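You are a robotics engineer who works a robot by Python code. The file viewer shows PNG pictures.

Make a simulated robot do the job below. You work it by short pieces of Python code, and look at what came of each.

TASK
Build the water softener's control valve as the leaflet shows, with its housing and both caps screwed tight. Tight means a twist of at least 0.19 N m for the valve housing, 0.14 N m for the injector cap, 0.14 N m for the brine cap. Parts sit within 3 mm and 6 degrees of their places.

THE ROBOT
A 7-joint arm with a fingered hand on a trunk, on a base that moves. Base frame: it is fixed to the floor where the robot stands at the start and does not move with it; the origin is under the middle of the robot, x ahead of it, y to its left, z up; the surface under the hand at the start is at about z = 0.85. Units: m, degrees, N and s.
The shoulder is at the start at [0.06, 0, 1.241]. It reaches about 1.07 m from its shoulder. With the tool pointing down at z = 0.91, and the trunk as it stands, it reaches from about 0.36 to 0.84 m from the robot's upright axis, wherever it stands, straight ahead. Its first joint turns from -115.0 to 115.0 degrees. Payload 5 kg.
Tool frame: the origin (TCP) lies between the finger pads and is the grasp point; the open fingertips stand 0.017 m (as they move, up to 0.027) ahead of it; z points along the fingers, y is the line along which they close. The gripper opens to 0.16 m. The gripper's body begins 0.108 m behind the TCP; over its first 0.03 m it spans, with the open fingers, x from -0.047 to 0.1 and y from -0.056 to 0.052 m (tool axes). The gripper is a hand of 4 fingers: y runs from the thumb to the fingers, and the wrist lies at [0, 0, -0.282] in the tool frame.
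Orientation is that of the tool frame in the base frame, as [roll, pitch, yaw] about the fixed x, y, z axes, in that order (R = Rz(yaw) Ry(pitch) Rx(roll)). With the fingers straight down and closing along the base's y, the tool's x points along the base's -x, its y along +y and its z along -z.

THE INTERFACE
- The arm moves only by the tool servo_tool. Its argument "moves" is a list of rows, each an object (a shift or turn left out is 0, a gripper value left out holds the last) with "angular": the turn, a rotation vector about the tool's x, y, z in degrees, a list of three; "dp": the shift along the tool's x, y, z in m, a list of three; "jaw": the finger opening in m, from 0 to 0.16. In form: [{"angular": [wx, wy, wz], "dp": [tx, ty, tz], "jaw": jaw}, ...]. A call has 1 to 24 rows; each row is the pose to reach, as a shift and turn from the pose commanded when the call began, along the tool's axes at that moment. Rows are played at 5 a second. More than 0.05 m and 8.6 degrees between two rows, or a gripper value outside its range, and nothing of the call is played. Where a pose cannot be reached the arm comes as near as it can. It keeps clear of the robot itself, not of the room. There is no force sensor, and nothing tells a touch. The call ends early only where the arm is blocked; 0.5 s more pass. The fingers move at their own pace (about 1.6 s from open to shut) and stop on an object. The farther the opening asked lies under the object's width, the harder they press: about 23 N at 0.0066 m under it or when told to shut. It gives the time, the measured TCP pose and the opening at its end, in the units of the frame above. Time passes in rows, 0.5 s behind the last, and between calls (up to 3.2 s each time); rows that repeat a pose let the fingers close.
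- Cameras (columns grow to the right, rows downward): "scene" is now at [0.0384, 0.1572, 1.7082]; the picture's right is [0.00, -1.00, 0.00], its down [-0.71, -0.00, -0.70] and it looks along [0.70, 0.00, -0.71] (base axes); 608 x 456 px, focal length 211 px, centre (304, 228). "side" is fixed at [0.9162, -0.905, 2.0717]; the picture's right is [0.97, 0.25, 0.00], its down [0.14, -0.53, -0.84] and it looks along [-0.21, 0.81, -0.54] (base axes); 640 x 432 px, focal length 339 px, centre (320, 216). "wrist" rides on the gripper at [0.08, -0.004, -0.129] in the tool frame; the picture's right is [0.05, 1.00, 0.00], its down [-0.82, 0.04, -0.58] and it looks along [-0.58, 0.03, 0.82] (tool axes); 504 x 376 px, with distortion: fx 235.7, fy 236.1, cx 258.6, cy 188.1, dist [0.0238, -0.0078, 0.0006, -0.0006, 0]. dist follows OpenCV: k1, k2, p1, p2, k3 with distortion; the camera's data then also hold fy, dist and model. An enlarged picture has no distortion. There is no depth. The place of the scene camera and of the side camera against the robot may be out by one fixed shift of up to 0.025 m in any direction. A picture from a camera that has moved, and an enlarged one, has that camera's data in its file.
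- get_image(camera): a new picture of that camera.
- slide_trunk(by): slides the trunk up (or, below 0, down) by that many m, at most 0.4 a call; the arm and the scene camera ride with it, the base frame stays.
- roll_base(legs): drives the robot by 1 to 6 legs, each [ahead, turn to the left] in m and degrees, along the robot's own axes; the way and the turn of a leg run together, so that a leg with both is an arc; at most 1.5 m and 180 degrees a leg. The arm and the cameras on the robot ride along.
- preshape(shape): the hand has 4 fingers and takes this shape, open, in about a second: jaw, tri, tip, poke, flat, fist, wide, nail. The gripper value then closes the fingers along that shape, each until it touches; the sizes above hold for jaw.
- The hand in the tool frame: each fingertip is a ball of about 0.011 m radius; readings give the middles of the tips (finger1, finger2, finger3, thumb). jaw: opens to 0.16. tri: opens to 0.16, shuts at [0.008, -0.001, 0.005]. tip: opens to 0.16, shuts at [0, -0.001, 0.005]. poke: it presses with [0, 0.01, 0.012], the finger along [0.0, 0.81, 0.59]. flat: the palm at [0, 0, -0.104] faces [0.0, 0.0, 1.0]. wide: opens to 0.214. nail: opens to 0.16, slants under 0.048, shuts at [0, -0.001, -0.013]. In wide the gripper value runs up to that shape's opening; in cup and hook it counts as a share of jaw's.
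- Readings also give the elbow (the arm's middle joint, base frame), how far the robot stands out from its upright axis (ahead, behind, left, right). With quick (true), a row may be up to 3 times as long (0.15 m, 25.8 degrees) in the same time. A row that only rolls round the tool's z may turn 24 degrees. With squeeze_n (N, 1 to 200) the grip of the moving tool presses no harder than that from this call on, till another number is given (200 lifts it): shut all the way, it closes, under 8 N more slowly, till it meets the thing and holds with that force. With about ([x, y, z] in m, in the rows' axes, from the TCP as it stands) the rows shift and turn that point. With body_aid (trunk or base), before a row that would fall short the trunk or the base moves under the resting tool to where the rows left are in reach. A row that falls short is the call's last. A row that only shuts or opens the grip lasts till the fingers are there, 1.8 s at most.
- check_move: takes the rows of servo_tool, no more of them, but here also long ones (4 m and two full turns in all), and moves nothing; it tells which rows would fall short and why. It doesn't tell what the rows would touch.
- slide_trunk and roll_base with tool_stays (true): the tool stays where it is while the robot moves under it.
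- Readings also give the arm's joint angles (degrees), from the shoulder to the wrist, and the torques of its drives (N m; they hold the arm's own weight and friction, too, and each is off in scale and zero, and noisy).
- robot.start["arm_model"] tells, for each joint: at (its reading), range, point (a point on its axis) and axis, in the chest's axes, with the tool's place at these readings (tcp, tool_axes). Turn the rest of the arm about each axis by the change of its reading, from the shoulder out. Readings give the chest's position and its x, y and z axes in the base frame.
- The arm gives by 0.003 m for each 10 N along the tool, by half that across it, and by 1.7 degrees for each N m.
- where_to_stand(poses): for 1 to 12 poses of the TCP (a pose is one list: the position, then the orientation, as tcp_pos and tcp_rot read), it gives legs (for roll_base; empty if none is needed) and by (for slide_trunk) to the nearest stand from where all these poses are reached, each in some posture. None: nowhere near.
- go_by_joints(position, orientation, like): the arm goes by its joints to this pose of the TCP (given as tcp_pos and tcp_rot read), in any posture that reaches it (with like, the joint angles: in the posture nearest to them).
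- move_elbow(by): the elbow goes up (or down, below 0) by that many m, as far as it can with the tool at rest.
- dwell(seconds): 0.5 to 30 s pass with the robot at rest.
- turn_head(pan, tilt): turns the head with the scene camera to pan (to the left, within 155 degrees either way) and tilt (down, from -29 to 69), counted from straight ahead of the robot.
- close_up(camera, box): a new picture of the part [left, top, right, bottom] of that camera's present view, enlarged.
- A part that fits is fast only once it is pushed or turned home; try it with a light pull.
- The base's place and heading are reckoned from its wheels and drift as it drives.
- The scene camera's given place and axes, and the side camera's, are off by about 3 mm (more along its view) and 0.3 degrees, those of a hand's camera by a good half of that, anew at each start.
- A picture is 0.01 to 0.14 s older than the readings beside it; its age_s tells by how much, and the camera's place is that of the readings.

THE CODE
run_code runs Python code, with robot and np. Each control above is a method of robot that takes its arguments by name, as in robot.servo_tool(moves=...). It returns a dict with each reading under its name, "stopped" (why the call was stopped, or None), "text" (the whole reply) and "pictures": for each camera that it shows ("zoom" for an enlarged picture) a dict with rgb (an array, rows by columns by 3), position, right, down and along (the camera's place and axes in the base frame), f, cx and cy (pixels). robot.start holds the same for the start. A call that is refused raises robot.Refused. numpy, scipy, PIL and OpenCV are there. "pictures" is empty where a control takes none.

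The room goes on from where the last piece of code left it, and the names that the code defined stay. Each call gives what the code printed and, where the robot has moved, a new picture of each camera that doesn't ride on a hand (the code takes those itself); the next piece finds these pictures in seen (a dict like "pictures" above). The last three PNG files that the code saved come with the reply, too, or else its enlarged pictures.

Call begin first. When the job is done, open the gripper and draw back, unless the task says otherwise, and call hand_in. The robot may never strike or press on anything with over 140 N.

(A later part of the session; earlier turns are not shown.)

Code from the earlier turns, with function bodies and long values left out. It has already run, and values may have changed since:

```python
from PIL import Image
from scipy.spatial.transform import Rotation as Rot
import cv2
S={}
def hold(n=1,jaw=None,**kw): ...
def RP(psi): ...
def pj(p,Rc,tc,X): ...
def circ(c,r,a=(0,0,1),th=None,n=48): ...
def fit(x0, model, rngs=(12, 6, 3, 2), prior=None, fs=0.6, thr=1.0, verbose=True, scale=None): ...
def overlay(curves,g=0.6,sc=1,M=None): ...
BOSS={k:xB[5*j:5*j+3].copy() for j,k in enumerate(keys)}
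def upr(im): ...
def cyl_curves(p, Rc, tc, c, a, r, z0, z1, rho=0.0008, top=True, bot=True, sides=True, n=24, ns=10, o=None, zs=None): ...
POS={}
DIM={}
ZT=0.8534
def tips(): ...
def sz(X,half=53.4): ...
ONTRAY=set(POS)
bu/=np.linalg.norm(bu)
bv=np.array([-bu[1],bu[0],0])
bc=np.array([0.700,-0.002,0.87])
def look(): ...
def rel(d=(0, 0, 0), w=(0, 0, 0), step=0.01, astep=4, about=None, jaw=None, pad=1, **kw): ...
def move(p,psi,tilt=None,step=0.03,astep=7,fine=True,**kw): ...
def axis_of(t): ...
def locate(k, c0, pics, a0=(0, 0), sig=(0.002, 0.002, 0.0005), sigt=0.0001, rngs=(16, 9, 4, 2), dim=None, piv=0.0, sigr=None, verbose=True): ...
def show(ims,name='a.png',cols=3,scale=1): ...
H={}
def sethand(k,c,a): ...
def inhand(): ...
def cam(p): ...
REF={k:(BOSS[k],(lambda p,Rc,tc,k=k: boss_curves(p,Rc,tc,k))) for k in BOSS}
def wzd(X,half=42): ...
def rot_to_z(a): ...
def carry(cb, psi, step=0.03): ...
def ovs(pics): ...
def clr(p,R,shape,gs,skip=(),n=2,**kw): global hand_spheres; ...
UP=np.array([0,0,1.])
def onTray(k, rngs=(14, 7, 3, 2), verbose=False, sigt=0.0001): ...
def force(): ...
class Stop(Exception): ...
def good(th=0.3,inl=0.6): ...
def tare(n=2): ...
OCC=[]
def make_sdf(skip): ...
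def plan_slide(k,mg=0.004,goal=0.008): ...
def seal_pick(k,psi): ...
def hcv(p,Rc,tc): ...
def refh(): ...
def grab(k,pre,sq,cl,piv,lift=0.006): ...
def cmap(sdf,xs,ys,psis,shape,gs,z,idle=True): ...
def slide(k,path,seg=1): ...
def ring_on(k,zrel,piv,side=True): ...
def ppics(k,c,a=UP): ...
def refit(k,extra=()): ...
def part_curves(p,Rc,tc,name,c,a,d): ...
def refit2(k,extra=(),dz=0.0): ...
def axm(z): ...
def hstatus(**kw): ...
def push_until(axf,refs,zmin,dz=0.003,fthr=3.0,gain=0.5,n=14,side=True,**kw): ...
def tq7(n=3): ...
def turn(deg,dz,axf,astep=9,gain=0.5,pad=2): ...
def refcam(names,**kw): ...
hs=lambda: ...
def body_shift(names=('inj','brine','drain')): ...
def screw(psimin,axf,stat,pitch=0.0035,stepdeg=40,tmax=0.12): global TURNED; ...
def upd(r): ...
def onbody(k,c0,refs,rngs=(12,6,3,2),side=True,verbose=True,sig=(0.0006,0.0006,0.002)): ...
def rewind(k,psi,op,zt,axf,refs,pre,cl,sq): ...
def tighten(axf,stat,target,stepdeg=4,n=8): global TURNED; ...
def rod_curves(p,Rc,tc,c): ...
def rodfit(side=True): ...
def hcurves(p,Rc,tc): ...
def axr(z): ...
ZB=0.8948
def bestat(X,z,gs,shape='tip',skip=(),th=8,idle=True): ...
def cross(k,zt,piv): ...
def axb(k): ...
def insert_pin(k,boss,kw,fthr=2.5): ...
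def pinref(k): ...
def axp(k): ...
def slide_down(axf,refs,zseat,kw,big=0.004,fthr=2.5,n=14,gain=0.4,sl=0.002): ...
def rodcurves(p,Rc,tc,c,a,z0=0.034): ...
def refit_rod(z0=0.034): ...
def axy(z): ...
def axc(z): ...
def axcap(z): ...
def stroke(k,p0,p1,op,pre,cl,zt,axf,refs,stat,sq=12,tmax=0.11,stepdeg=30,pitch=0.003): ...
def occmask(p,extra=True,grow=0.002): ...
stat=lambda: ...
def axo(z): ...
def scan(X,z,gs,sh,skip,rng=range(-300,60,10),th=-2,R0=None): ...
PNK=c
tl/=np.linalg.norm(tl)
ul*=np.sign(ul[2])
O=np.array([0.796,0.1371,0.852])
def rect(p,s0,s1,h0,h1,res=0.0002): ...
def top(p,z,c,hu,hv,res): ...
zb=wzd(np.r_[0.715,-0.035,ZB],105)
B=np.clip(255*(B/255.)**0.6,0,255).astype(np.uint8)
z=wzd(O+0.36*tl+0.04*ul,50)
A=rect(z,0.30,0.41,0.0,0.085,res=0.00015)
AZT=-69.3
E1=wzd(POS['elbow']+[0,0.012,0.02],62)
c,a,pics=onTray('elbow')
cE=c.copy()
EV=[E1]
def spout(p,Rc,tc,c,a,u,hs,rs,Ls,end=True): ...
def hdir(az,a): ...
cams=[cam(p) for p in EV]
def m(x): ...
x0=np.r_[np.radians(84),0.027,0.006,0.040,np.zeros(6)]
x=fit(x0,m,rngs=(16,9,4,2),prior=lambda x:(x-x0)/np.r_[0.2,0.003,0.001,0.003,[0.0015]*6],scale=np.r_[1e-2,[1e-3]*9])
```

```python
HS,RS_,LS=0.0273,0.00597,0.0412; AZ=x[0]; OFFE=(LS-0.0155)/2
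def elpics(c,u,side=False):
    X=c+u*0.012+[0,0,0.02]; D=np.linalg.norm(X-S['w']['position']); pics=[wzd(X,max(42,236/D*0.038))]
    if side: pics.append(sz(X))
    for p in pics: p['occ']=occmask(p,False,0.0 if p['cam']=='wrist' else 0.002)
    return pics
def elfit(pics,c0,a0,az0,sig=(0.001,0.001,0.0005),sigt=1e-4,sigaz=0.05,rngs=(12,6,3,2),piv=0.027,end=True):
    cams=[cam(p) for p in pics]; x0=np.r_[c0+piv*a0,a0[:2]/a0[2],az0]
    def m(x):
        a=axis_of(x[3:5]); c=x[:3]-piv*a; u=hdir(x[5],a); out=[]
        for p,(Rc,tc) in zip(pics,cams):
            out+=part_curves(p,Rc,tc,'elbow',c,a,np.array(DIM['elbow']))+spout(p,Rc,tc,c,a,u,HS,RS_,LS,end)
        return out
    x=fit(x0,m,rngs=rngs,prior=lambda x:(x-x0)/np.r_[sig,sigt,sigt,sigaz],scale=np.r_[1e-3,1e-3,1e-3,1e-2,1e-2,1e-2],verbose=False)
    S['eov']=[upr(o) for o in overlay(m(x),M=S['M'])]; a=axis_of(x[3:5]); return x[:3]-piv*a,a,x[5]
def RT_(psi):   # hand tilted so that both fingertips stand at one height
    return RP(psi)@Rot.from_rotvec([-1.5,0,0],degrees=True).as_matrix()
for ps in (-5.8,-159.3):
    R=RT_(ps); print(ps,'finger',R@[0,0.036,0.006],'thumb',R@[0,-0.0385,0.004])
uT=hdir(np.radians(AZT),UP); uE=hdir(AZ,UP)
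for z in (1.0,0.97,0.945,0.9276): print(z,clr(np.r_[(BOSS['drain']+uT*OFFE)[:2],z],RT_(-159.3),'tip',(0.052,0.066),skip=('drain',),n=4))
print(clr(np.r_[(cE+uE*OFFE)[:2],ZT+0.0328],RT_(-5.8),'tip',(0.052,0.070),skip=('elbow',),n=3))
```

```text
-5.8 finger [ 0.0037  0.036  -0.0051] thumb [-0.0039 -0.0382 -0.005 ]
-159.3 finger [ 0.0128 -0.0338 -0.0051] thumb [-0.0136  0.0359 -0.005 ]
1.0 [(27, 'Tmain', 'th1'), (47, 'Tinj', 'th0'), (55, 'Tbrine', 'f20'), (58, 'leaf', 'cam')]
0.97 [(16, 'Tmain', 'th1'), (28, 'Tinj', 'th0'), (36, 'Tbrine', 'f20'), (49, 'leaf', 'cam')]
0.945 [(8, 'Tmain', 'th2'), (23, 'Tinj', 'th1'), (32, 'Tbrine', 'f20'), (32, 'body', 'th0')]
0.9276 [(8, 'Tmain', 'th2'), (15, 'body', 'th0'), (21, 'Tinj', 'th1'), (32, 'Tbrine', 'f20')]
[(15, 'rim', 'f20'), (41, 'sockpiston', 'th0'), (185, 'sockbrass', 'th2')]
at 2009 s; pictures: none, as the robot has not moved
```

```python
def Rerr(R): return Rot.from_matrix(R@S['R'].T).as_rotvec(degrees=True)
ZE=0.0323
try:
    hold(2,jaw=0.070,squeeze_n=200)
    psi=np.degrees(AZ)-90; T=RT_(psi)@RP(psi).T
    move(np.r_[(cE+uE*OFFE)[:2],0.93],psi,tilt=T,fine=False)
    c,a,az=elfit(elpics(cE,uE),np.r_[cE[:2],ZT],UP,AZ,sig=(0.0015,0.0015,0.0006)); good(); print(c,np.degrees(az),S['q'])
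    rel(c+hdir(az,UP)*OFFE+[0,0,ZE+0.008]-S['p'],Rerr(RT_(np.degrees(az)-90)),step=0.006,pad=2); tare()
    for i in range(5):
        c,a,az=elfit(elpics(c,uE),np.r_[cE[:2],ZT],UP,AZ,sig=(0.0015,0.0015,0.0006)); good()
        e=c+hdir(az,UP)*OFFE+[0,0,ZE]-S['p']; w=Rerr(RT_(np.degrees(az)-90)); F=force()
        print('e',np.round(e*1000,2),'w',np.round(w,2),'az %.2f'%np.degrees(az),np.round(S['q'],2),np.round(F,1))
        if np.linalg.norm(F)>5: raise Stop('contact')
        if np.linalg.norm(e)<0.0005 and np.linalg.norm(w)<0.5 or i==4: break
        rel(e*[0.65,0.65,0.85],w*(0.8 if np.linalg.norm(w)>0.4 else 0),step=0.003,pad=2)
except Stop as e: print('STOP',e)
print(tips()); show(S['eov']+[S['w']['rgb']],cols=2)
```

```text
at [0.6513 0.5456 0.932 ] err [-0.1 -1.  -2. ] [-0.16  0.17  0.43] q [-41.1, 48.7, -10.6, 88.0, 0.1, 50.5, -70.6]
[0.6498 0.5313 0.8538] 84.28147047991801 (0.7045454545454546, np.float64(0.2348306321954977), np.float64(0.967741935483871))
e [ 0.56  0.48 -6.51] w [-0.    0.04 -0.07] az 84.23 [0.76 0.23 0.98] [-0.1 -0.   0.3]
e [ 0.29 -0.09 -1.65] w [-0.15 -0.04 -0.15] az 84.17 [0.77 0.26 0.94] [0.2 0.2 0.2]
e [ 0.12  0.42 -0.29] w [-0.08  0.01  0.01] az 84.26 [0.78 0.26 0.95] [-0.4 -0.1  0.5]
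e [-0.03  0.08  1.35] w [-0.12 -0.06 -0.08] az 84.17 [0.73 0.27 0.96] [-0.5  0.1  0.2]
e [-0.14 -0.23 -0.69] w [0.01 0.01 0.01] az 84.22 [0.77 0.18 0.95] [ 0.5  0.5 -0.2]
gap 0.0693 f2 [0.0004 0.0452 0.0062] th [ 0.0008 -0.0476  0.0041] idle [0.1249 0.1252]
at 2022 s; pictures: scene, side, a.png
```

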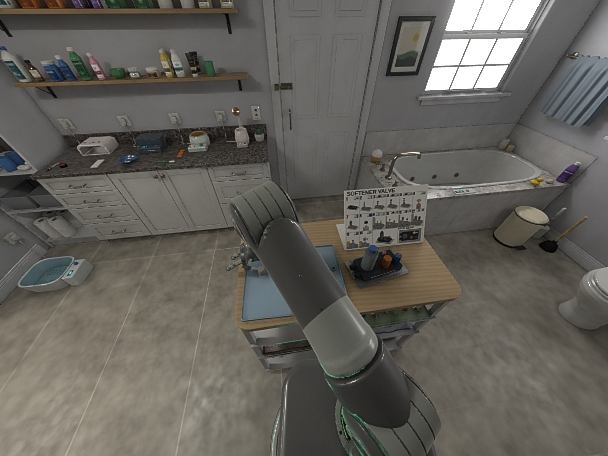

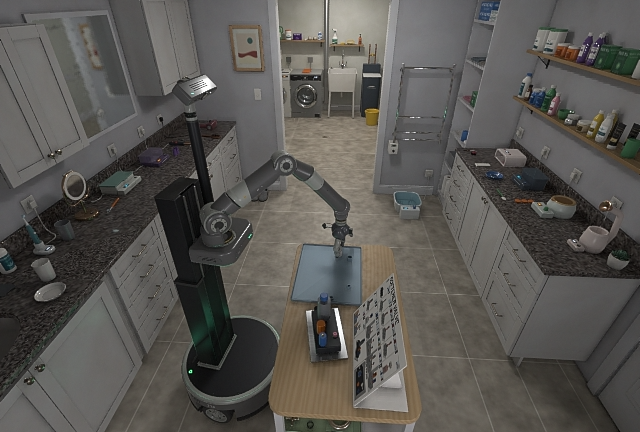

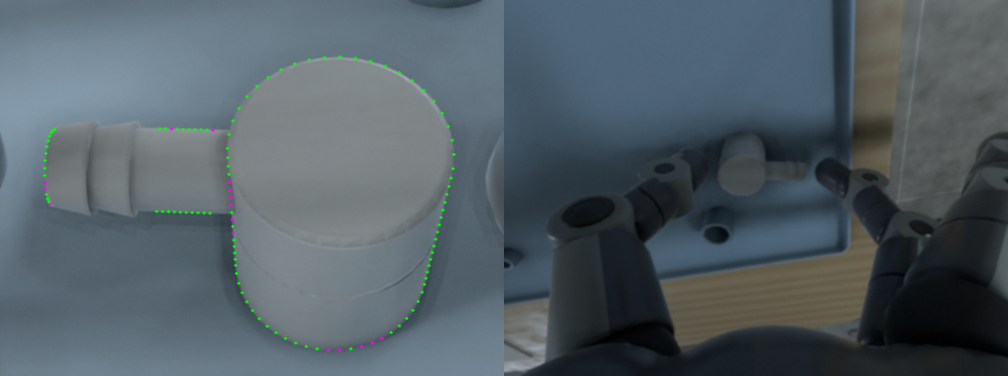

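```python
def setel(c,a,az): sethand('elbow',c,a); H['u']=S['R'].T@hdir(az,a)
def inel():
    c,a=inhand(); u=S['R']@H['u']; return c,a,np.arctan2(u[1],u[0])
def mel(sig=0.0003,sigt=0.02,side=False,rngs=(8,4,2)):
    c,a,az=inel(); c,a,az=elfit(elpics(c,hdir(az,a),side),c,a,az,sig=(sig,)*3,sigt=sigt,sigaz=0.02,rngs=rngs,end=False); setel(c,a,az)
    print('  c',np.round(c,4),'tilt',np.round(np.degrees(a[:2]),1),'az %.1f'%np.degrees(az),'hand',np.round(H['c']*1000,1),np.round(np.degrees(H['a'][:2]),1),'u %.1f'%np.degrees(H['u'][0]),np.round(S['q'],2)); return c,a,az
ims=[]
try:
    hold(2,jaw=0.064); hold(2,jaw=0.060)
    hold(4,jaw=0.040,squeeze_n=8); hold(3); look(); print(tips(),np.round(force(),1))
    c,a,az=elfit(elpics(c,uE),np.r_[c[:2],ZT],UP,az,sig=(0.0015,0.0015,0.0004),sigt=0.02,end=False); setel(c,a,az); mel(); ims+=S['eov']; good()
    rel([0,0,0.004],step=0.002,pad=4); mel(); ims+=S['eov']; good()
    for i in range(2):
        rel([0.003*(-1)**i,0,0],[0,0,5*(-1)**i],pad=8); mel(0.0002)
    ims+=S['eov']; print(tips())
except Stop as e: print('STOP',e)
show(ims+[S['w']['rgb']],cols=2)
```

```text
gap 0.0523 f2 [-0.0003  0.0359  0.0058] th [-0.0002 -0.0395  0.0044] idle [0.0948 0.1073] [-0.2  1.  -0.5]
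  c [0.6484 0.5312 0.8534] tilt [-0.2 -0. ] az 84.0 hand [  0.1 -14.   31.6] [0.2 1.5] u -0.2 [0.78 0.18 0.95]
  c [0.6506 0.5306 0.8583] tilt [ 0.  -0.2] az 84.1 hand [  0.2 -14.   31.6] [0.  1.4] u -0.2 [0.83 0.17 0.99]
  c [0.6543 0.5314 0.8584] tilt [ 0.  -0.1] az 89.0 hand [  0.2 -14.   31.6] [-0.   1.4] u -0.1 [0.78 0.11 0.99]
  c [0.651  0.5326 0.8594] tilt [-0. -0.] az 84.3 hand [  0.2 -14.   31.6] [-0.   1.4] u -0.1 [0.78 0.16 0.99]
gap 0.0523 f2 [-0.0003  0.0359  0.0058] th [-0.0002 -0.0395  0.0044] idle [0.0948 0.1032]
at 2033 s; pictures: scene, side, a.png
```

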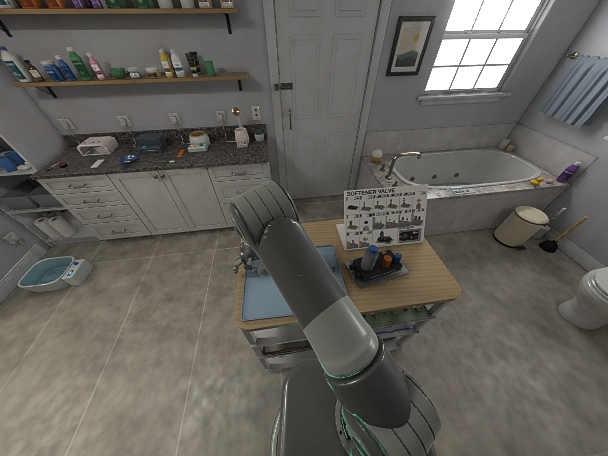

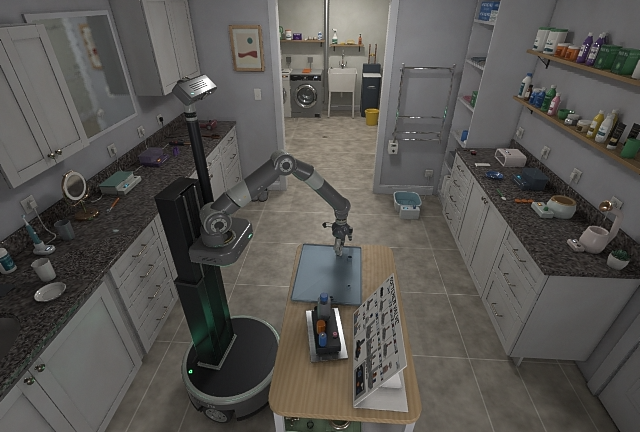

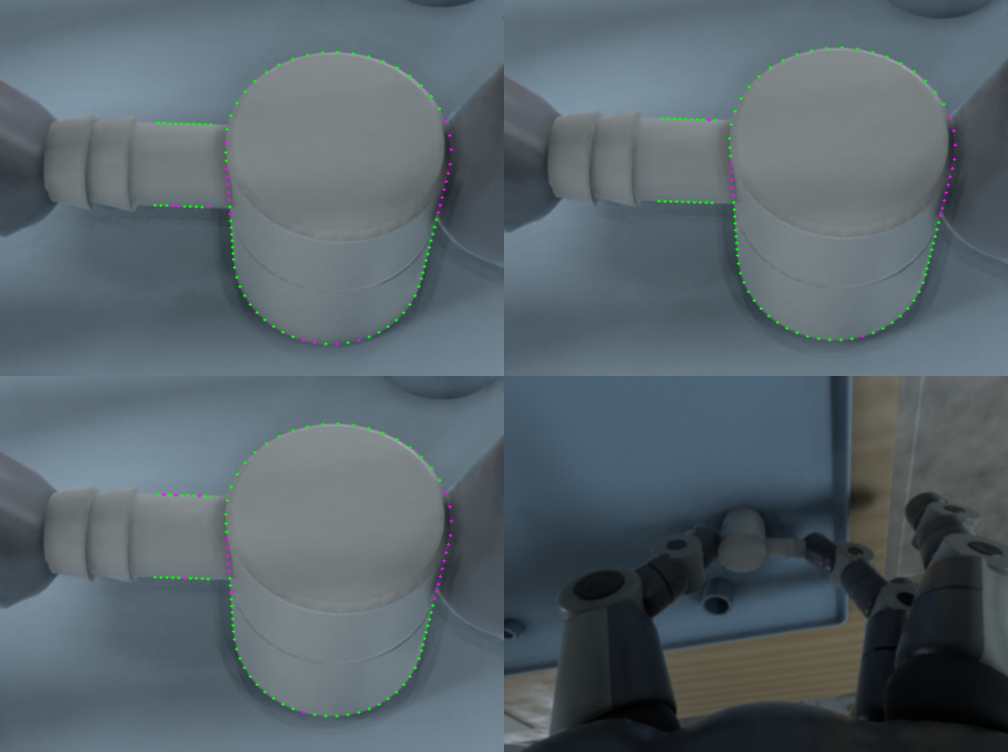

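```python
REF['pink']=(np.r_[PNK[:2],0.905],lambda p,Rc,tc: [cv for i,cv in enumerate(part_curves(p,Rc,tc,'pink',np.r_[BOSS['drain'][:2],ZB],UP,np.array(DIM['pink']))) if i in(0,4)],0.012)
RE=['drain','pink','orange','bluecap']
def stel(side=False,sig=0.0002,sigt=0.015):
    refcam(RE,verbose=False); qr=S['q']; h0=H['c'].copy(); c,a,az=inel()
    c,a,az=elfit(elpics(c,hdir(az,a),side),c,a,az,sig=(sig,)*3,sigt=sigt,sigaz=0.02,rngs=(8,4,2),end=False); setel(c,a,az)
    e=np.r_[BOSS['drain'][:2]-c[:2],0]; F=force()
    print('z %.4f e'%c[2],np.round(e[:2]*1000,2),'tilt',np.round(np.degrees(a[:2]),1),'az %.1f'%np.degrees(az),'hand',np.round(H['c']*1000,1),np.round(np.degrees(H['a'][:2]),1),'F',np.round(F,1),np.round(S['q'],2),np.round(qr,2))
    return c,a,az,e,F,np.linalg.norm(H['c']-h0)
ims=[]
try:
    ONTRAY.discard('elbow')
    rel([0,0,0.07],step=0.012,pad=0)
    move(np.r_[S['p'][:2],1.095],psi,fine=False)
    carry(np.r_[BOSS['brine'][:2]+[-0.005,-0.015],1.06],-62)
    mel(0.0002); good()
    carry(np.r_[BOSS['brine'][:2]+[-0.005,-0.015],0.975],-62,step=0.015); tare(1)
    for i in range(3): stel(True,0.0007); hold(1); look()
    ims+=S['eov']; good()
    rel([0,0,0.075],step=0.015,pad=0)
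    carry(np.r_[BOSS['drain'][:2]+[-0.015,-0.02],1.05],-120)
    carry(np.r_[BOSS['drain'][:2],1.045],AZT-90)
    mel(0.0002); good()
    carry(np.r_[BOSS['drain'][:2],0.955],AZT-90,step=0.012); tare(2)
    stel()
except Stop as e: print('STOP',e)
show(ims+S['eov']+S['ovr'][:2]+[S['w']['rgb']],cols=3)
```

```text
at [0.6518 0.5443 1.0944] err [ 0.8 -1.3  0.6] [ 0.04 -0.2   0.11] q [-43.9, 36.6, -14.6, 83.1, -10.3, 72.8, -75.0]
at [ 0.7145 -0.0919  1.0906] err [-0.1  1.   1.4] [ 0.05  0.15 -0.28] q [7.0, 39.6, -31.6, 83.5, 3.1, 73.5, -90.2]
  c [ 0.703  -0.0982  1.0586] tilt [-0.3  0.2] az 27.9 hand [ -0.  -13.9  31.6] [0.2 1.4] u -0.4 [0.73 0.15 1.  ]
at [ 0.7152 -0.0902  1.0075] err [-1.  -0.6 -0.6] [ 0.29 -0.22  0.26] q [7.8, 45.6, -29.6, 86.3, 9.6, 63.9, -88.8]
z 0.9743 e [45.29 59.06] tilt [0.3 0.2] az 27.4 hand [  0.  -13.9  31.6] [0.1 1.5] F [0. 0. 0.] [0.76 0.19 0.92] [0.51 0.37 0.82]
z 0.9745 e [45.46 59.08] tilt [0.3 0.2] az 27.4 hand [  0.  -13.9  31.6] [0.  1.4] F [-0.3 -0.4  1.2] [0.74 0.18 0.94] [0.56 0.46 0.78]
z 0.9745 e [45.46 59.08] tilt [0.4 0.2] az 27.5 hand [  0.  -13.9  31.6] [-0.   1.5] F [ 0.1 -0.4  0.8] [0.74 0.17 0.97] [0.53 0.4  0.81]
at [ 0.7444 -0.0652  1.0827] err [ 0.1  2.2 -0.7] [0.24 0.15 0.06] q [-4.9, 47.1, -46.8, 80.5, 13.5, 77.9, -36.3]
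at [ 0.7521 -0.0471  1.0778] err [ 0.7 -1.7 -0.8] [-0.1  -0.19 -0.25] q [-11.3, 52.9, -57.1, 79.5, 20.3, 83.5, -2.0]
  c [ 0.7474 -0.0348  1.0457] tilt [ 0.1 -0.2] az -69.3 hand [  0.1 -13.9  31.7] [-0.1  1.6] u -0.3 [0.81 0.13 0.96]
at [ 0.7533 -0.0493  0.9859] err [-0.6  0.6  1.2] [-0.24 -0.11  0.25] q [-9.5, 59.2, -52.7, 81.7, 28.3, 73.8, -0.6]
z 0.9536 e [-1.03 -0.75] tilt [-0.2 -0.3] az -69.3 hand [  0.2 -13.9  31.6] [-0.4  1.5] F [ 0.3 -0.1 -0.6] [0.75 0.28 0.87] [0.26 0.2  0.85]
at 2053 s; pictures: scene, side, a.png
```

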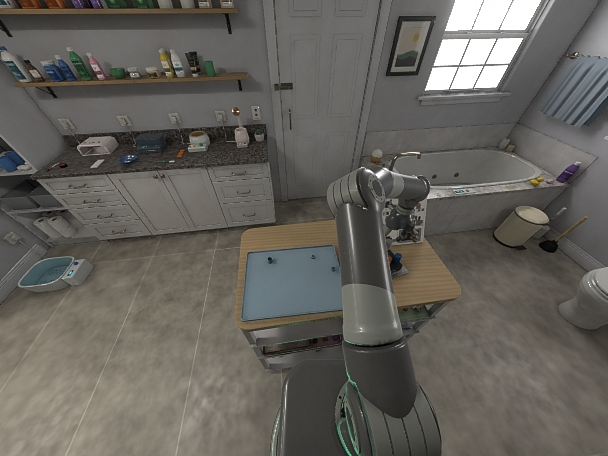

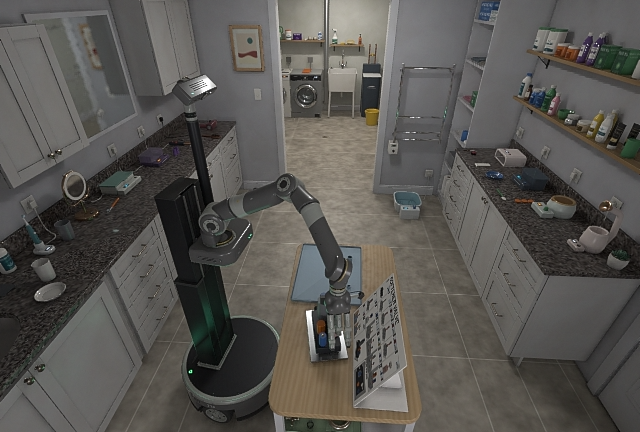

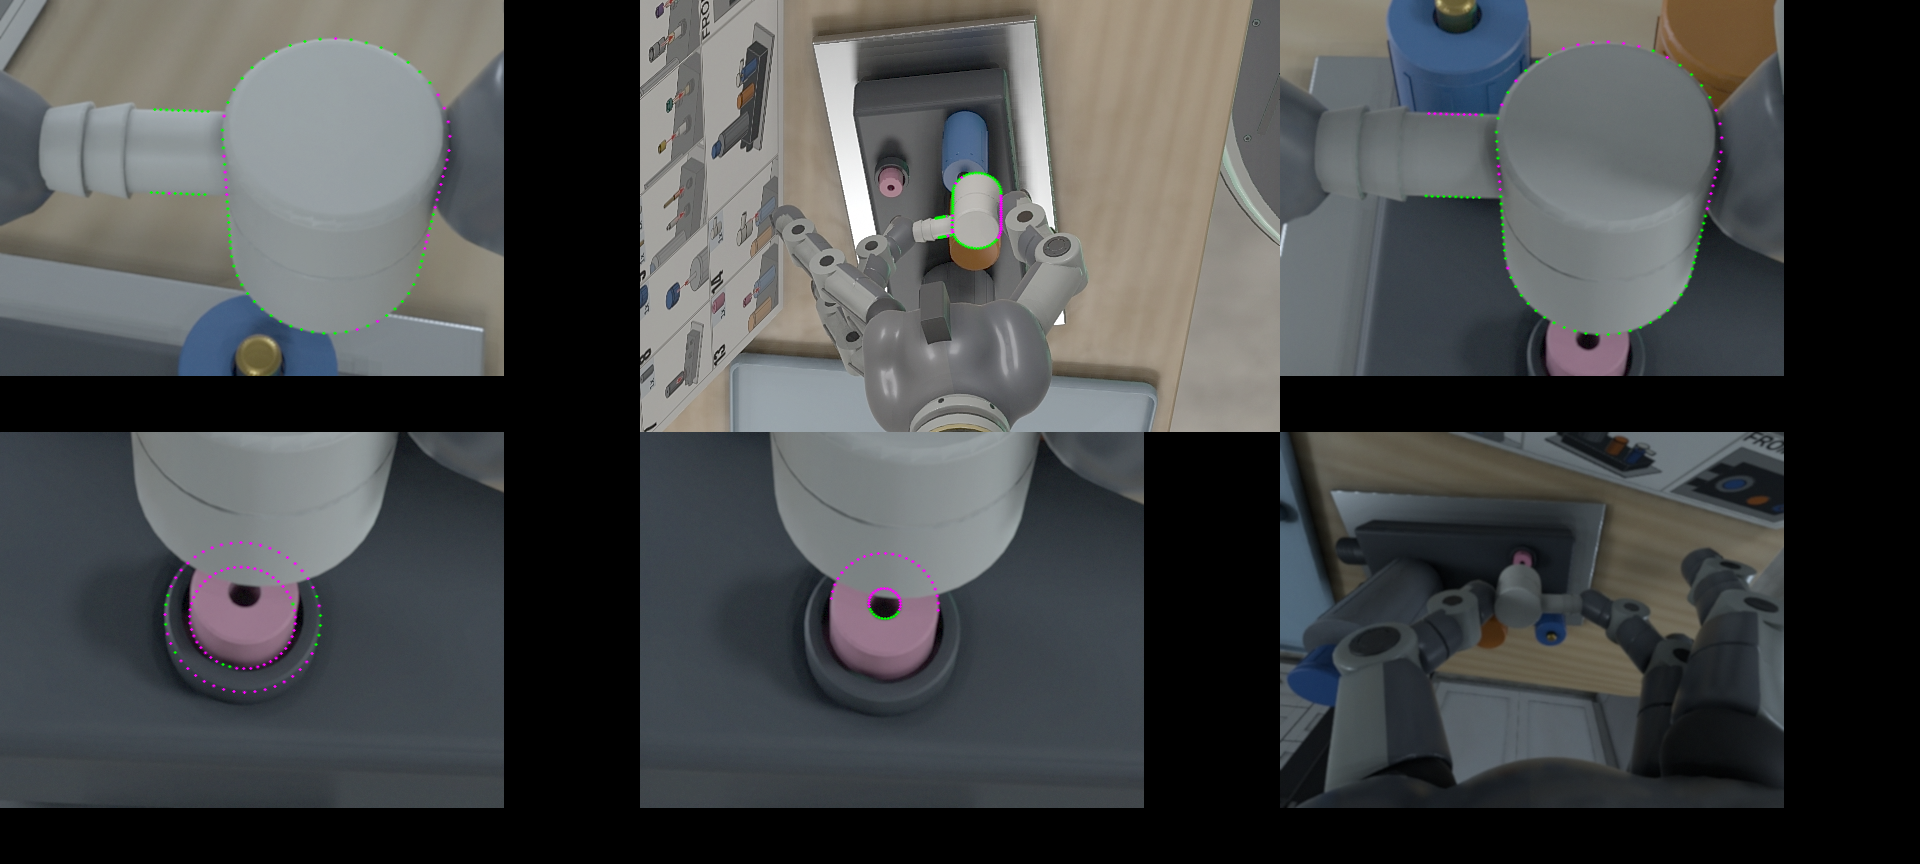

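```python
def stepel(dz,gain=0.5,rot=True):
    c,a,az=inel(); e=BOSS['drain'][:2]-c[:2]; w=rot_to_z(a)+[0,0,AZT-np.degrees(az)]
    if rot and np.linalg.norm(w)>0.8: rel([e[0]*gain,e[1]*gain,dz],w*0.7,about=H['c'],step=0.003,pad=2)
    else: rel([e[0]*gain,e[1]*gain,dz],step=0.003 if abs(dz)>0.004 else 0.0015,pad=2)
    return stel()
ims=[]
try:
    while inel()[0][2]>0.9165:
        c,a,az,e,F,sl=stepel(-min(0.012,inel()[0][2]-0.9155),0.6); good()
        if np.linalg.norm(F)>4 or sl>0.001: raise Stop('contact')
    tare(3); ims+=S['eov']
    for i in range(6):
        d=float(np.clip(inel()[0][2]-0.9050,0,0.003))
        if d<0.0007 and np.linalg.norm(e)<0.0005: break
        c,a,az,e,F,sl=stepel(-d,0.5); good()
        if np.linalg.norm(F)>3.5 or sl>0.001: raise Stop('contact')
    ims+=S['eov']+S['ovr']
    for i in range(9):
        c,a,az,e,F,sl=stepel(-float(np.clip(inel()[0][2]-ZB-0.001,0.0012,0.002)),0.3,rot=False); good()
        if F[2]>3 or np.linalg.norm(F)>5 or sl>0.001: print('contact'); break
except Stop as e_: print('STOP',e_)
show(ims+S['eov']+[S['w']['rgb']],cols=3)
```

```text
z 0.9403 e [0.7  0.03] tilt [-0.1 -0.4] az -69.3 hand [  0.1 -13.9  31.6] [-0.3  1.5] F [ 0.6 -0.1 -0. ] [0.79 0.24 0.94] [0.24 0.3  0.87]
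z 0.9287 e [-0.07 -0.03] tilt [-0.2 -0.4] az -69.4 hand [  0.1 -13.9  31.6] [-0.5  1.5] F [-0.5  0.5  0.4] [0.83 0.24 0.88] [0.23 0.4  0.84]
z 0.9166 e [-0.98 -0.65] tilt [-0.2 -0.5] az -69.7 hand [  0.1 -13.9  31.6] [-0.5  1.5] F [ 0.4  0.1 -0.4] [0.86 0.22 0.9 ] [0.27 0.44 0.8 ]
z 0.9154 e [ 0.07 -0.38] tilt [-0.2 -0.4] az -69.3 hand [  0.2 -13.9  31.6] [-0.5  1.5] F [ 0.1  0.6 -0. ] [0.79 0.19 0.9 ] [0.3  0.51 0.76]
z 0.9129 e [0.18 0.45] tilt [-0.4 -0.5] az -69.6 hand [  0.2 -13.9  31.6] [-0.5  1.5] F [ 0.2 -0.6  0.1] [0.76 0.2  0.93] [0.29 0.42 0.81]
z 0.9103 e [-0.14  0.32] tilt [-0.2 -0.4] az -69.2 hand [  0.2 -13.9  31.6] [-0.6  1.5] F [ 0.8 -0.5 -1.6] [0.76 0.19 0.91] [0.24 0.44 0.8 ]
z 0.9079 e [-0.67  0.14] tilt [-0.4 -0.4] az -69.2 hand [  0.2 -13.9  31.6] [-0.6  1.5] F [ 0.3 -0.2 -0.6] [0.74 0.12 0.91] [0.32 0.53 0.75]
z 0.9048 e [-0.31 -0.08] tilt [-0.4 -0.4] az -69.2 hand [  0.2 -13.9  31.6] [-0.6  1.5] F [ 0.2 -0.4 -0.3] [0.84 0.19 1.  ] [0.31 0.45 0.76]
z 0.9029 e [ 0.68 -0.  ] tilt [-0.4 -0.4] az -69.3 hand [  0.2 -13.9  31.6] [-0.7  1.5] F [ 0.5 -0.6 -0.3] [0.8  0.16 0.9 ] [0.3  0.56 0.8 ]
z 0.9007 e [ 0.66 -0.  ] tilt [-0.3 -0.5] az -69.5 hand [  0.2 -13.9  31.6] [-0.7  1.5] F [ 0.3 -0.2 -0. ] [0.78 0.17 0.95] [0.3  0.47 0.79]
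z 0.8981 e [ 0.04 -0.77] tilt [-0.4 -0.4] az -69.2 hand [  0.2 -13.9  31.6] [-0.6  1.5] F [0.2 0.2 0.4] [0.79 0.18 0.99] [0.32 0.52 0.75]
z 0.8970 e [1.38 1.05] tilt [ 0.2 -0.4] az -69.7 hand [ -0.  -14.   31.6] [-0.2  1.6] F [ 0.4  0.2 -1.1] [0.77 0.17 0.91] [0.29 0.53 0.73]
z 0.8963 e [-2.16  0.46] tilt [-0.1 -0.4] az -69.4 hand [  0.1 -13.9  31.6] [-0.4  1.5] F [ 0.7 -1.  -0.7] [0.83 0.19 0.99] [0.34 0.54 0.74]
z 0.8950 e [ 0.12 -0.31] tilt [-0.4 -0.5] az -69.3 hand [  0.3 -13.9  31.5] [-0.7  1.5] F [ 1.2 -0.4  1.3] [0.81 0.21 0.9 ] [0.31 0.5  0.78]
z 0.8947 e [ 0.21 -0.05] tilt [-0.6 -0.2] az -69.2 hand [  0.1 -13.8  31.3] [-0.7  1.3] F [0.1 0.2 5.6] [0.79 0.24 0.9 ] [0.32 0.56 0.78]
contact
at 2068 s; pictures: scene, side, a.png
```

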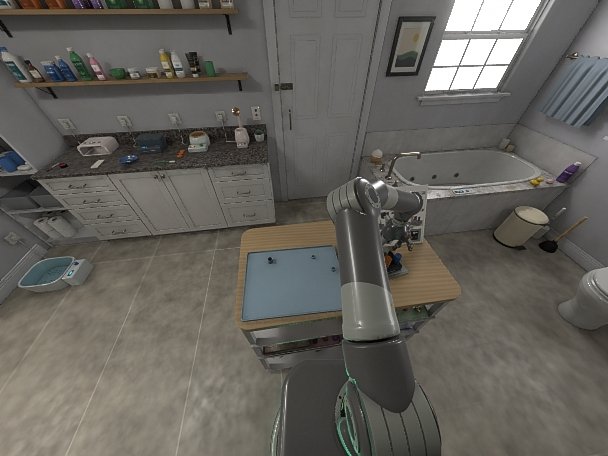

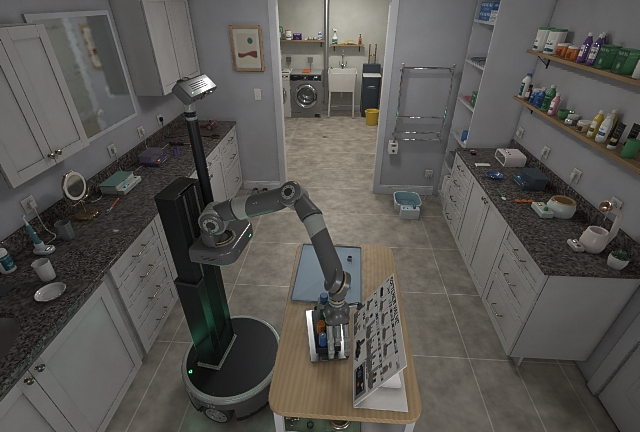

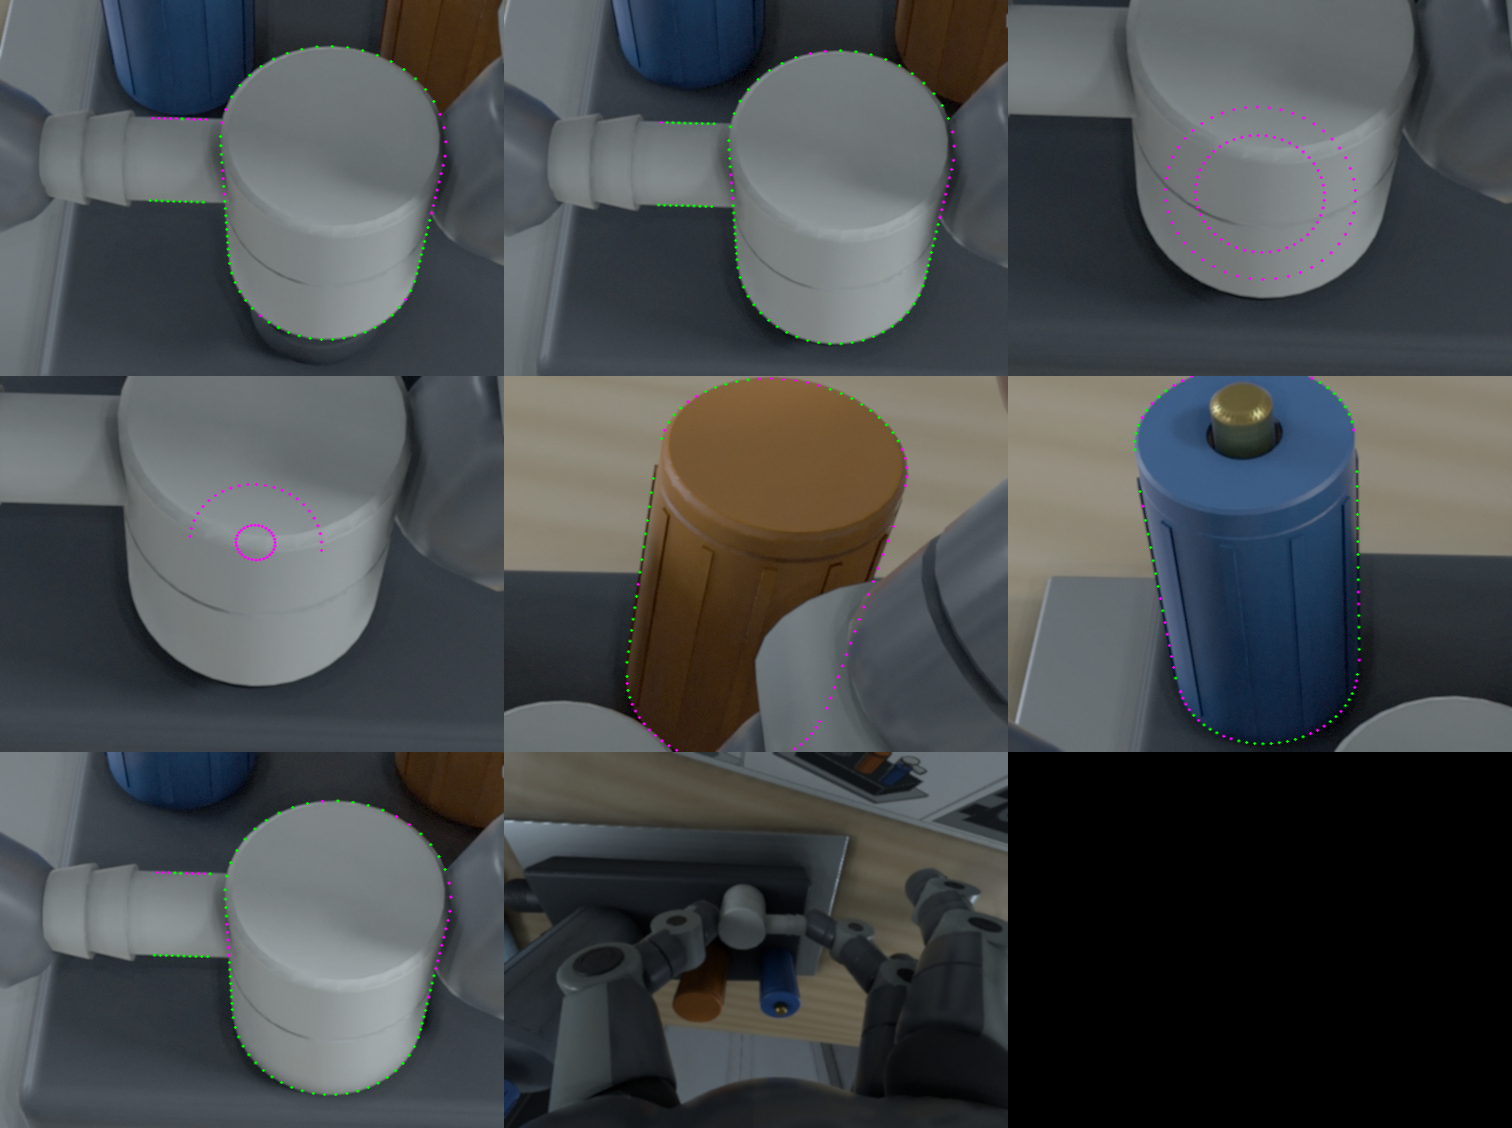

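```python
hold(2,jaw=0.040,squeeze_n=12)
for i in range(2):
    rel([0,0,-0.001],step=0.001,pad=3); c,a,az,e,F,sl=stel()
    if F[2]>10: break
print('pull')
for i in range(6):
    rel([0,0,0.001],step=0.001,pad=3); c,a,az,e,F,sl=stel()
    if F[2]<-3.5 or c[2]>ZB+0.0017: break
show(S['eov'],cols=1)
```

```text
z 0.8957 e [ 1.35 -0.41] tilt [-0.7 -0.3] az -69.1 hand [  0.  -14.1  31.1] [-0.8  1.2] F [ 0.2 -0.   6.4] [0.78 0.2  0.88] [0.3  0.44 0.75]
z 0.8948 e [ 0.16 -0.08] tilt [-0.7 -0.3] az -69.1 hand [  0.1 -14.   31. ] [-0.8  1.2] F [0.1 0.4 6.9] [0.75 0.19 0.89] [0.29 0.46 0.8 ]
pull
z 0.8958 e [ 1.31 -0.43] tilt [-0.7 -0.2] az -69.1 hand [  0.1 -14.   31. ] [-0.8  1.1] F [0.6 0.1 6.5] [0.78 0.24 0.88] [0.3  0.45 0.72]
z 0.8959 e [ 1.23 -0.46] tilt [-0.7 -0.2] az -69.5 hand [  0.3 -14.   31.1] [-0.8  1.1] F [ 3.5 -0.6  2.6] [0.79 0.26 0.91] [0.3  0.38 0.74]
z 0.8950 e [ 0.09 -0.09] tilt [-0.5 -0.1] az -69.3 hand [  0.2 -14.   31. ] [-0.6  1.1] F [0.7 0.  3.1] [0.77 0.22 0.94] [0.31 0.57 0.79]
z 0.8960 e [ 1.23 -0.45] tilt [-0.5 -0.1] az -69.3 hand [  0.4 -13.9  31.1] [-0.6  1.1] F [ 3.7 -0.7  0.2] [0.75 0.19 0.91] [0.3  0.47 0.71]
z 0.8955 e [-0.28  1.03] tilt [-0.3  0.1] az -69.5 hand [  0.3 -14.1  31.2] [-0.3  1.1] F [ 1.4 -0.5 -2.1] [0.79 0.18 0.94] [0.29 0.52 0.68]
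z 0.8953 e [-0.05 -0.03] tilt [-0.3  0.1] az -69.7 hand [  0.5 -14.1  31.4] [-0.3  1.1] F [ 3.6 -0.8 -3.9] [0.82 0.23 0.98] [0.31 0.49 0.76]
at 2077 s; pictures: scene, side, a.png
```

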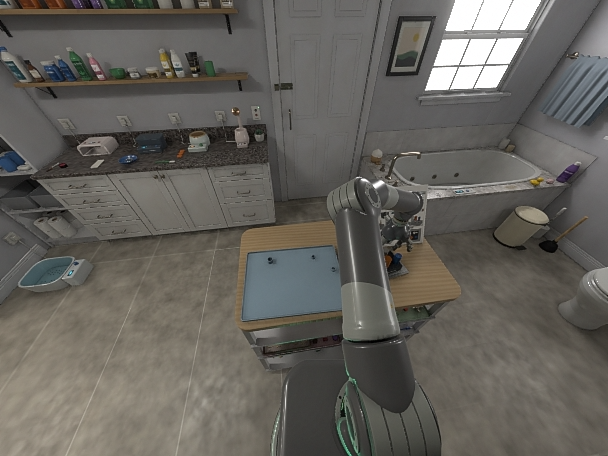

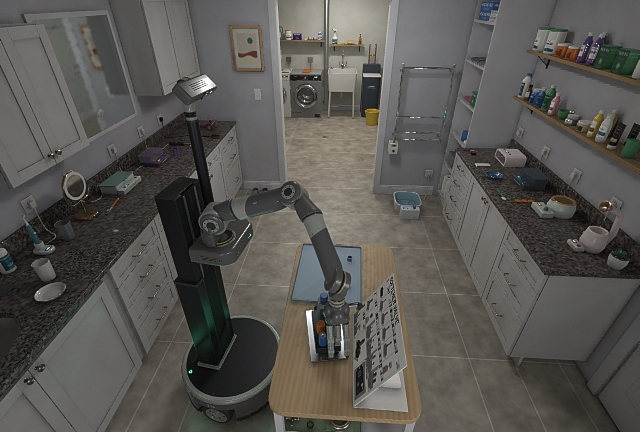

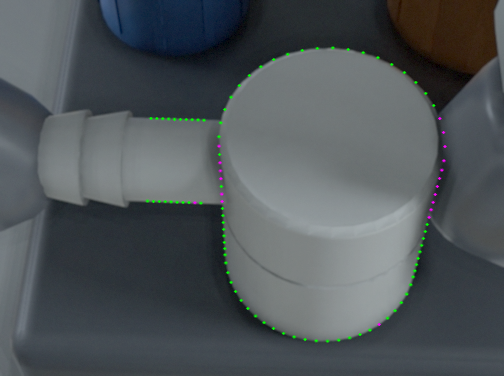

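```python
rel([-0.0004,0,-0.0022],step=0.001,pad=3); stel()
hold(4,jaw=0.067,squeeze_n=200); H.clear(); look(); print(tips(),np.round(force(),1))
rel([0,0,0.035],step=0.005,pad=2); print(np.round(force(),1))
refcam(['orange','bluecap'],verbose=True)
c0=np.r_[BOSS['drain'][:2],ZB]
c,a,az=elfit(elpics(c0,uT),c0,UP,np.radians(AZT),sig=(0.0004,0.0004,0.001),sigt=0.03,rngs=(8,4,2)); print(c,np.degrees(a[:2]),np.degrees(az),S['q']); ims=list(S['eov'])
rel([0,0,0.125],step=0.015,pad=1)
move(np.r_[0.64,0.20,1.12],-100,fine=False)
pics=[sz(c0+[0,0,0.02])]
c,a,az=elfit(pics,c0,UP,np.radians(AZT),sig=(0.0003,0.0003,0.002),sigt=0.02,rngs=(6,4,2)); print('side',c,np.degrees(a[:2]),np.degrees(az),S['q'])
Image.fromarray(ims[0]).save('a.png'); Image.fromarray(sz(np.r_[0.71,-0.01,0.94])['rgb']).resize((1280,864),Image.BICUBIC).save('b.png')
```

```text
z 0.8955 e [-0.22  1.03] tilt [-0.4  0.2] az -69.8 hand [  0.4 -13.9  31.3] [-0.3  1.1] F [ 4.1 -1.4 -0.1] [0.77 0.19 0.92] [0.33 0.56 0.73]
gap 0.0669 f2 [-0.0004  0.0447  0.0059] th [ 0.0002 -0.046   0.0042] idle [0.1219 0.1223] [-0.  -0.  -0.2]
[-0.1  0.   0.5]
ref ['orange', 'bluecap'] [-0.68  0.06  0.5  -0.11 -0.55 -0.21] q [0.64 0.4  0.77]
[ 0.7482 -0.0365  0.895 ] [-0.3337 -0.006 ] -69.43701438133215 (0.7575757575757576, np.float64(0.2977879563445729), np.float64(0.97))
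at [0.6391 0.2021 1.1194] err [ 0.9 -2.1  0.6] [0.36 0.19 0.21] q [-44.3, 24.2, -52.5, 109.5, 4.1, 66.9, -24.3]
side [ 0.7483 -0.0363  0.8946] [-0.207  -0.4227] -69.66550371956122 (0.6818181818181818, np.float64(0.23974412216096402), np.float64(0.9555555555555556))
at 2087 s; pictures: scene, side, a.png, b.png
```

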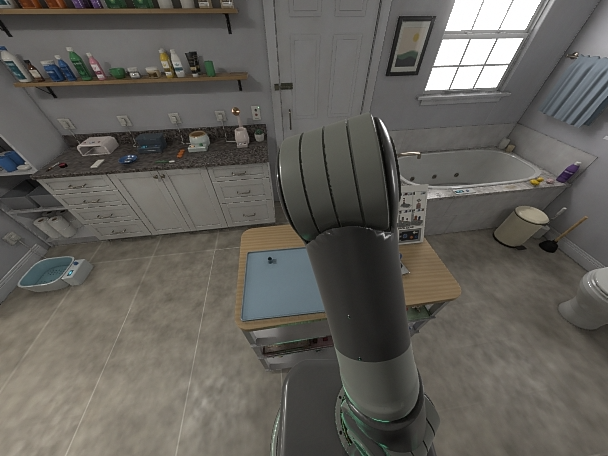

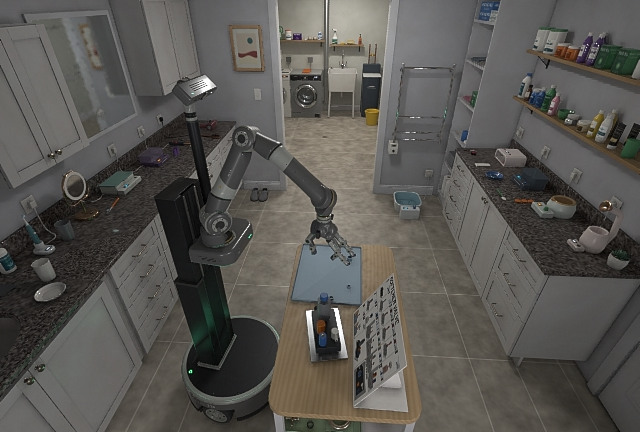

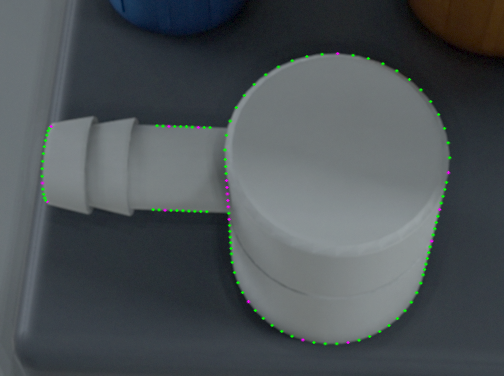

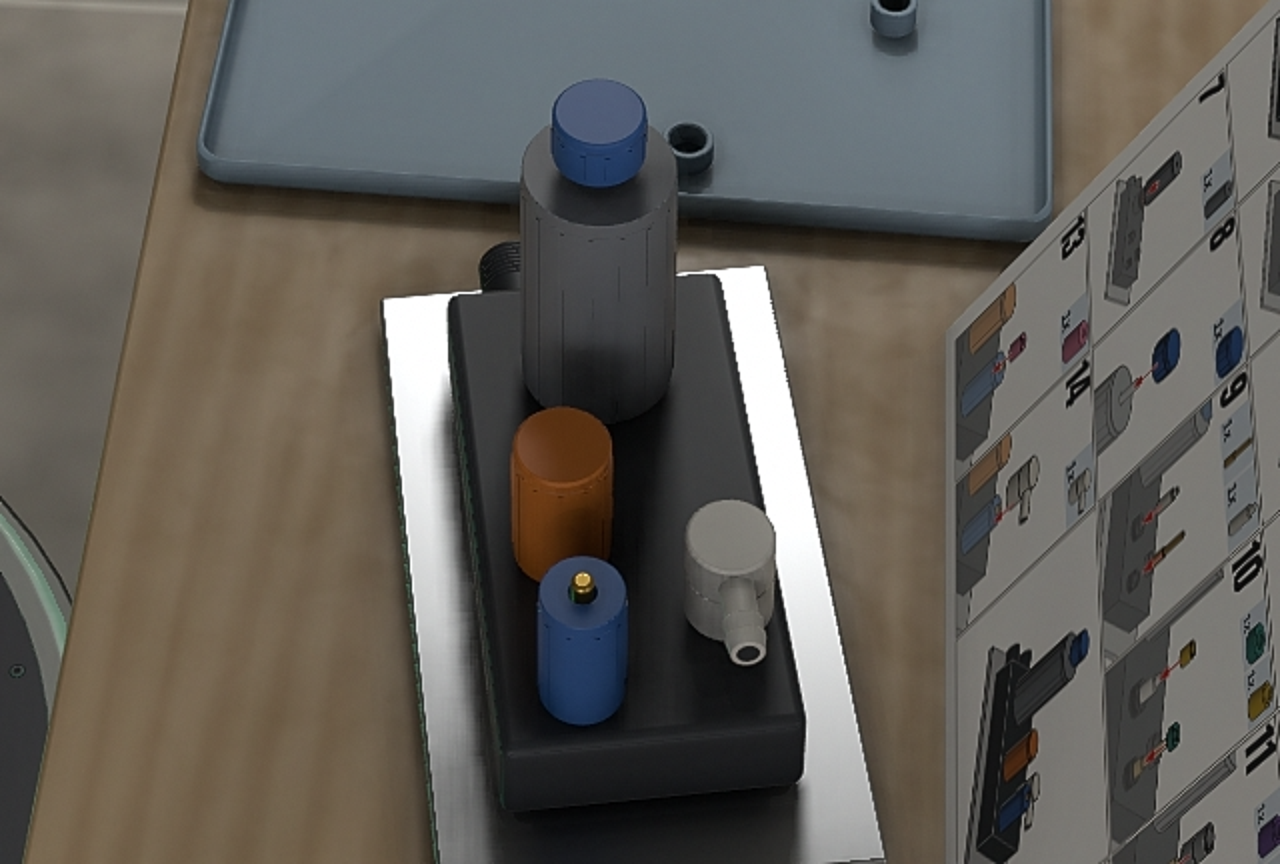

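```python
move(np.r_[0.58,0.10,1.13],0,fine=False)
upd(robot.preshape(shape='jaw')); hold(3,jaw=0.16,squeeze_n=200); look()
S['towerocc']=False; OCC.clear()
res={}
for k,c0 in (('orange',np.r_[0.6870,-0.0276,ZB]),('bluecap',np.r_[0.7076,-0.0817,ZB]),('knob',np.r_[axm(1.01)[:2],1.004])):
    pics=[sz(c0+[0,0,0.02]),wzd(c0+[0,0,DIM[k][1]/2],42)]
    for p in pics: p['occ']=occmask(p,False,0.001)
    res[k]=locate(k,c0,pics,sig=(0.0005,0.0005,0.002),sigt=0.01,rngs=(8,4,2))
V=upr(wzd(np.r_[0.71,-0.01,0.95],110)['rgb'])
move(np.r_[0.50,0.32,1.18],-20,fine=False)
Image.fromarray(np.clip(255*(V/255.)**0.7,0,255).astype(np.uint8)).resize((1008,752),Image.BICUBIC).save('a.png')
Image.fromarray(sz(np.r_[0.68,0.22,0.90],130)['rgb']).resize((1280,864),Image.BICUBIC).save('b.png'); print(tips(),S['p'])
```

```text
at [0.5798 0.0967 1.129 ] err [0.2 3.3 1. ] [-0.1  -0.12 -0.16] q [-20.2, 11.0, -36.0, 117.8, -8.9, 62.9, -125.3]
orange c [ 0.6862 -0.0277  0.8938] tilt [ 0.11 -0.6 ] dr 0.06 q [0.64 0.47 0.78] sd [0.16 0.13 0.21] [0.24 0.23]
bluecap c [ 0.707  -0.082   0.8933] tilt [-0.14  0.02] dr 0.04 q [0.65 0.58 0.8 ] sd [0.12 0.13 0.14] [0.19 0.21]
knob c [0.679  0.0528 1.0031] tilt [-0.15 -0.25] dr 0.09 q [0.87 0.37 0.83] sd [0.13 0.09 0.13] [0.51 0.42]
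at [0.5022 0.3213 1.1805] err [-2.2 -1.3 -0.5] [ 0.21 -0.04 -0.  ] q [-39.4, -2.9, -18.6, 123.3, -20.6, 70.0, -65.9]
gap 0.1597 f2 [0.0002 0.091  0.0068] th [-0.0007 -0.093   0.0037] idle [0.0912 0.0906] [0.5022 0.3213 1.1805]
at 2095 s; pictures: scene, side, a.png, b.png
```

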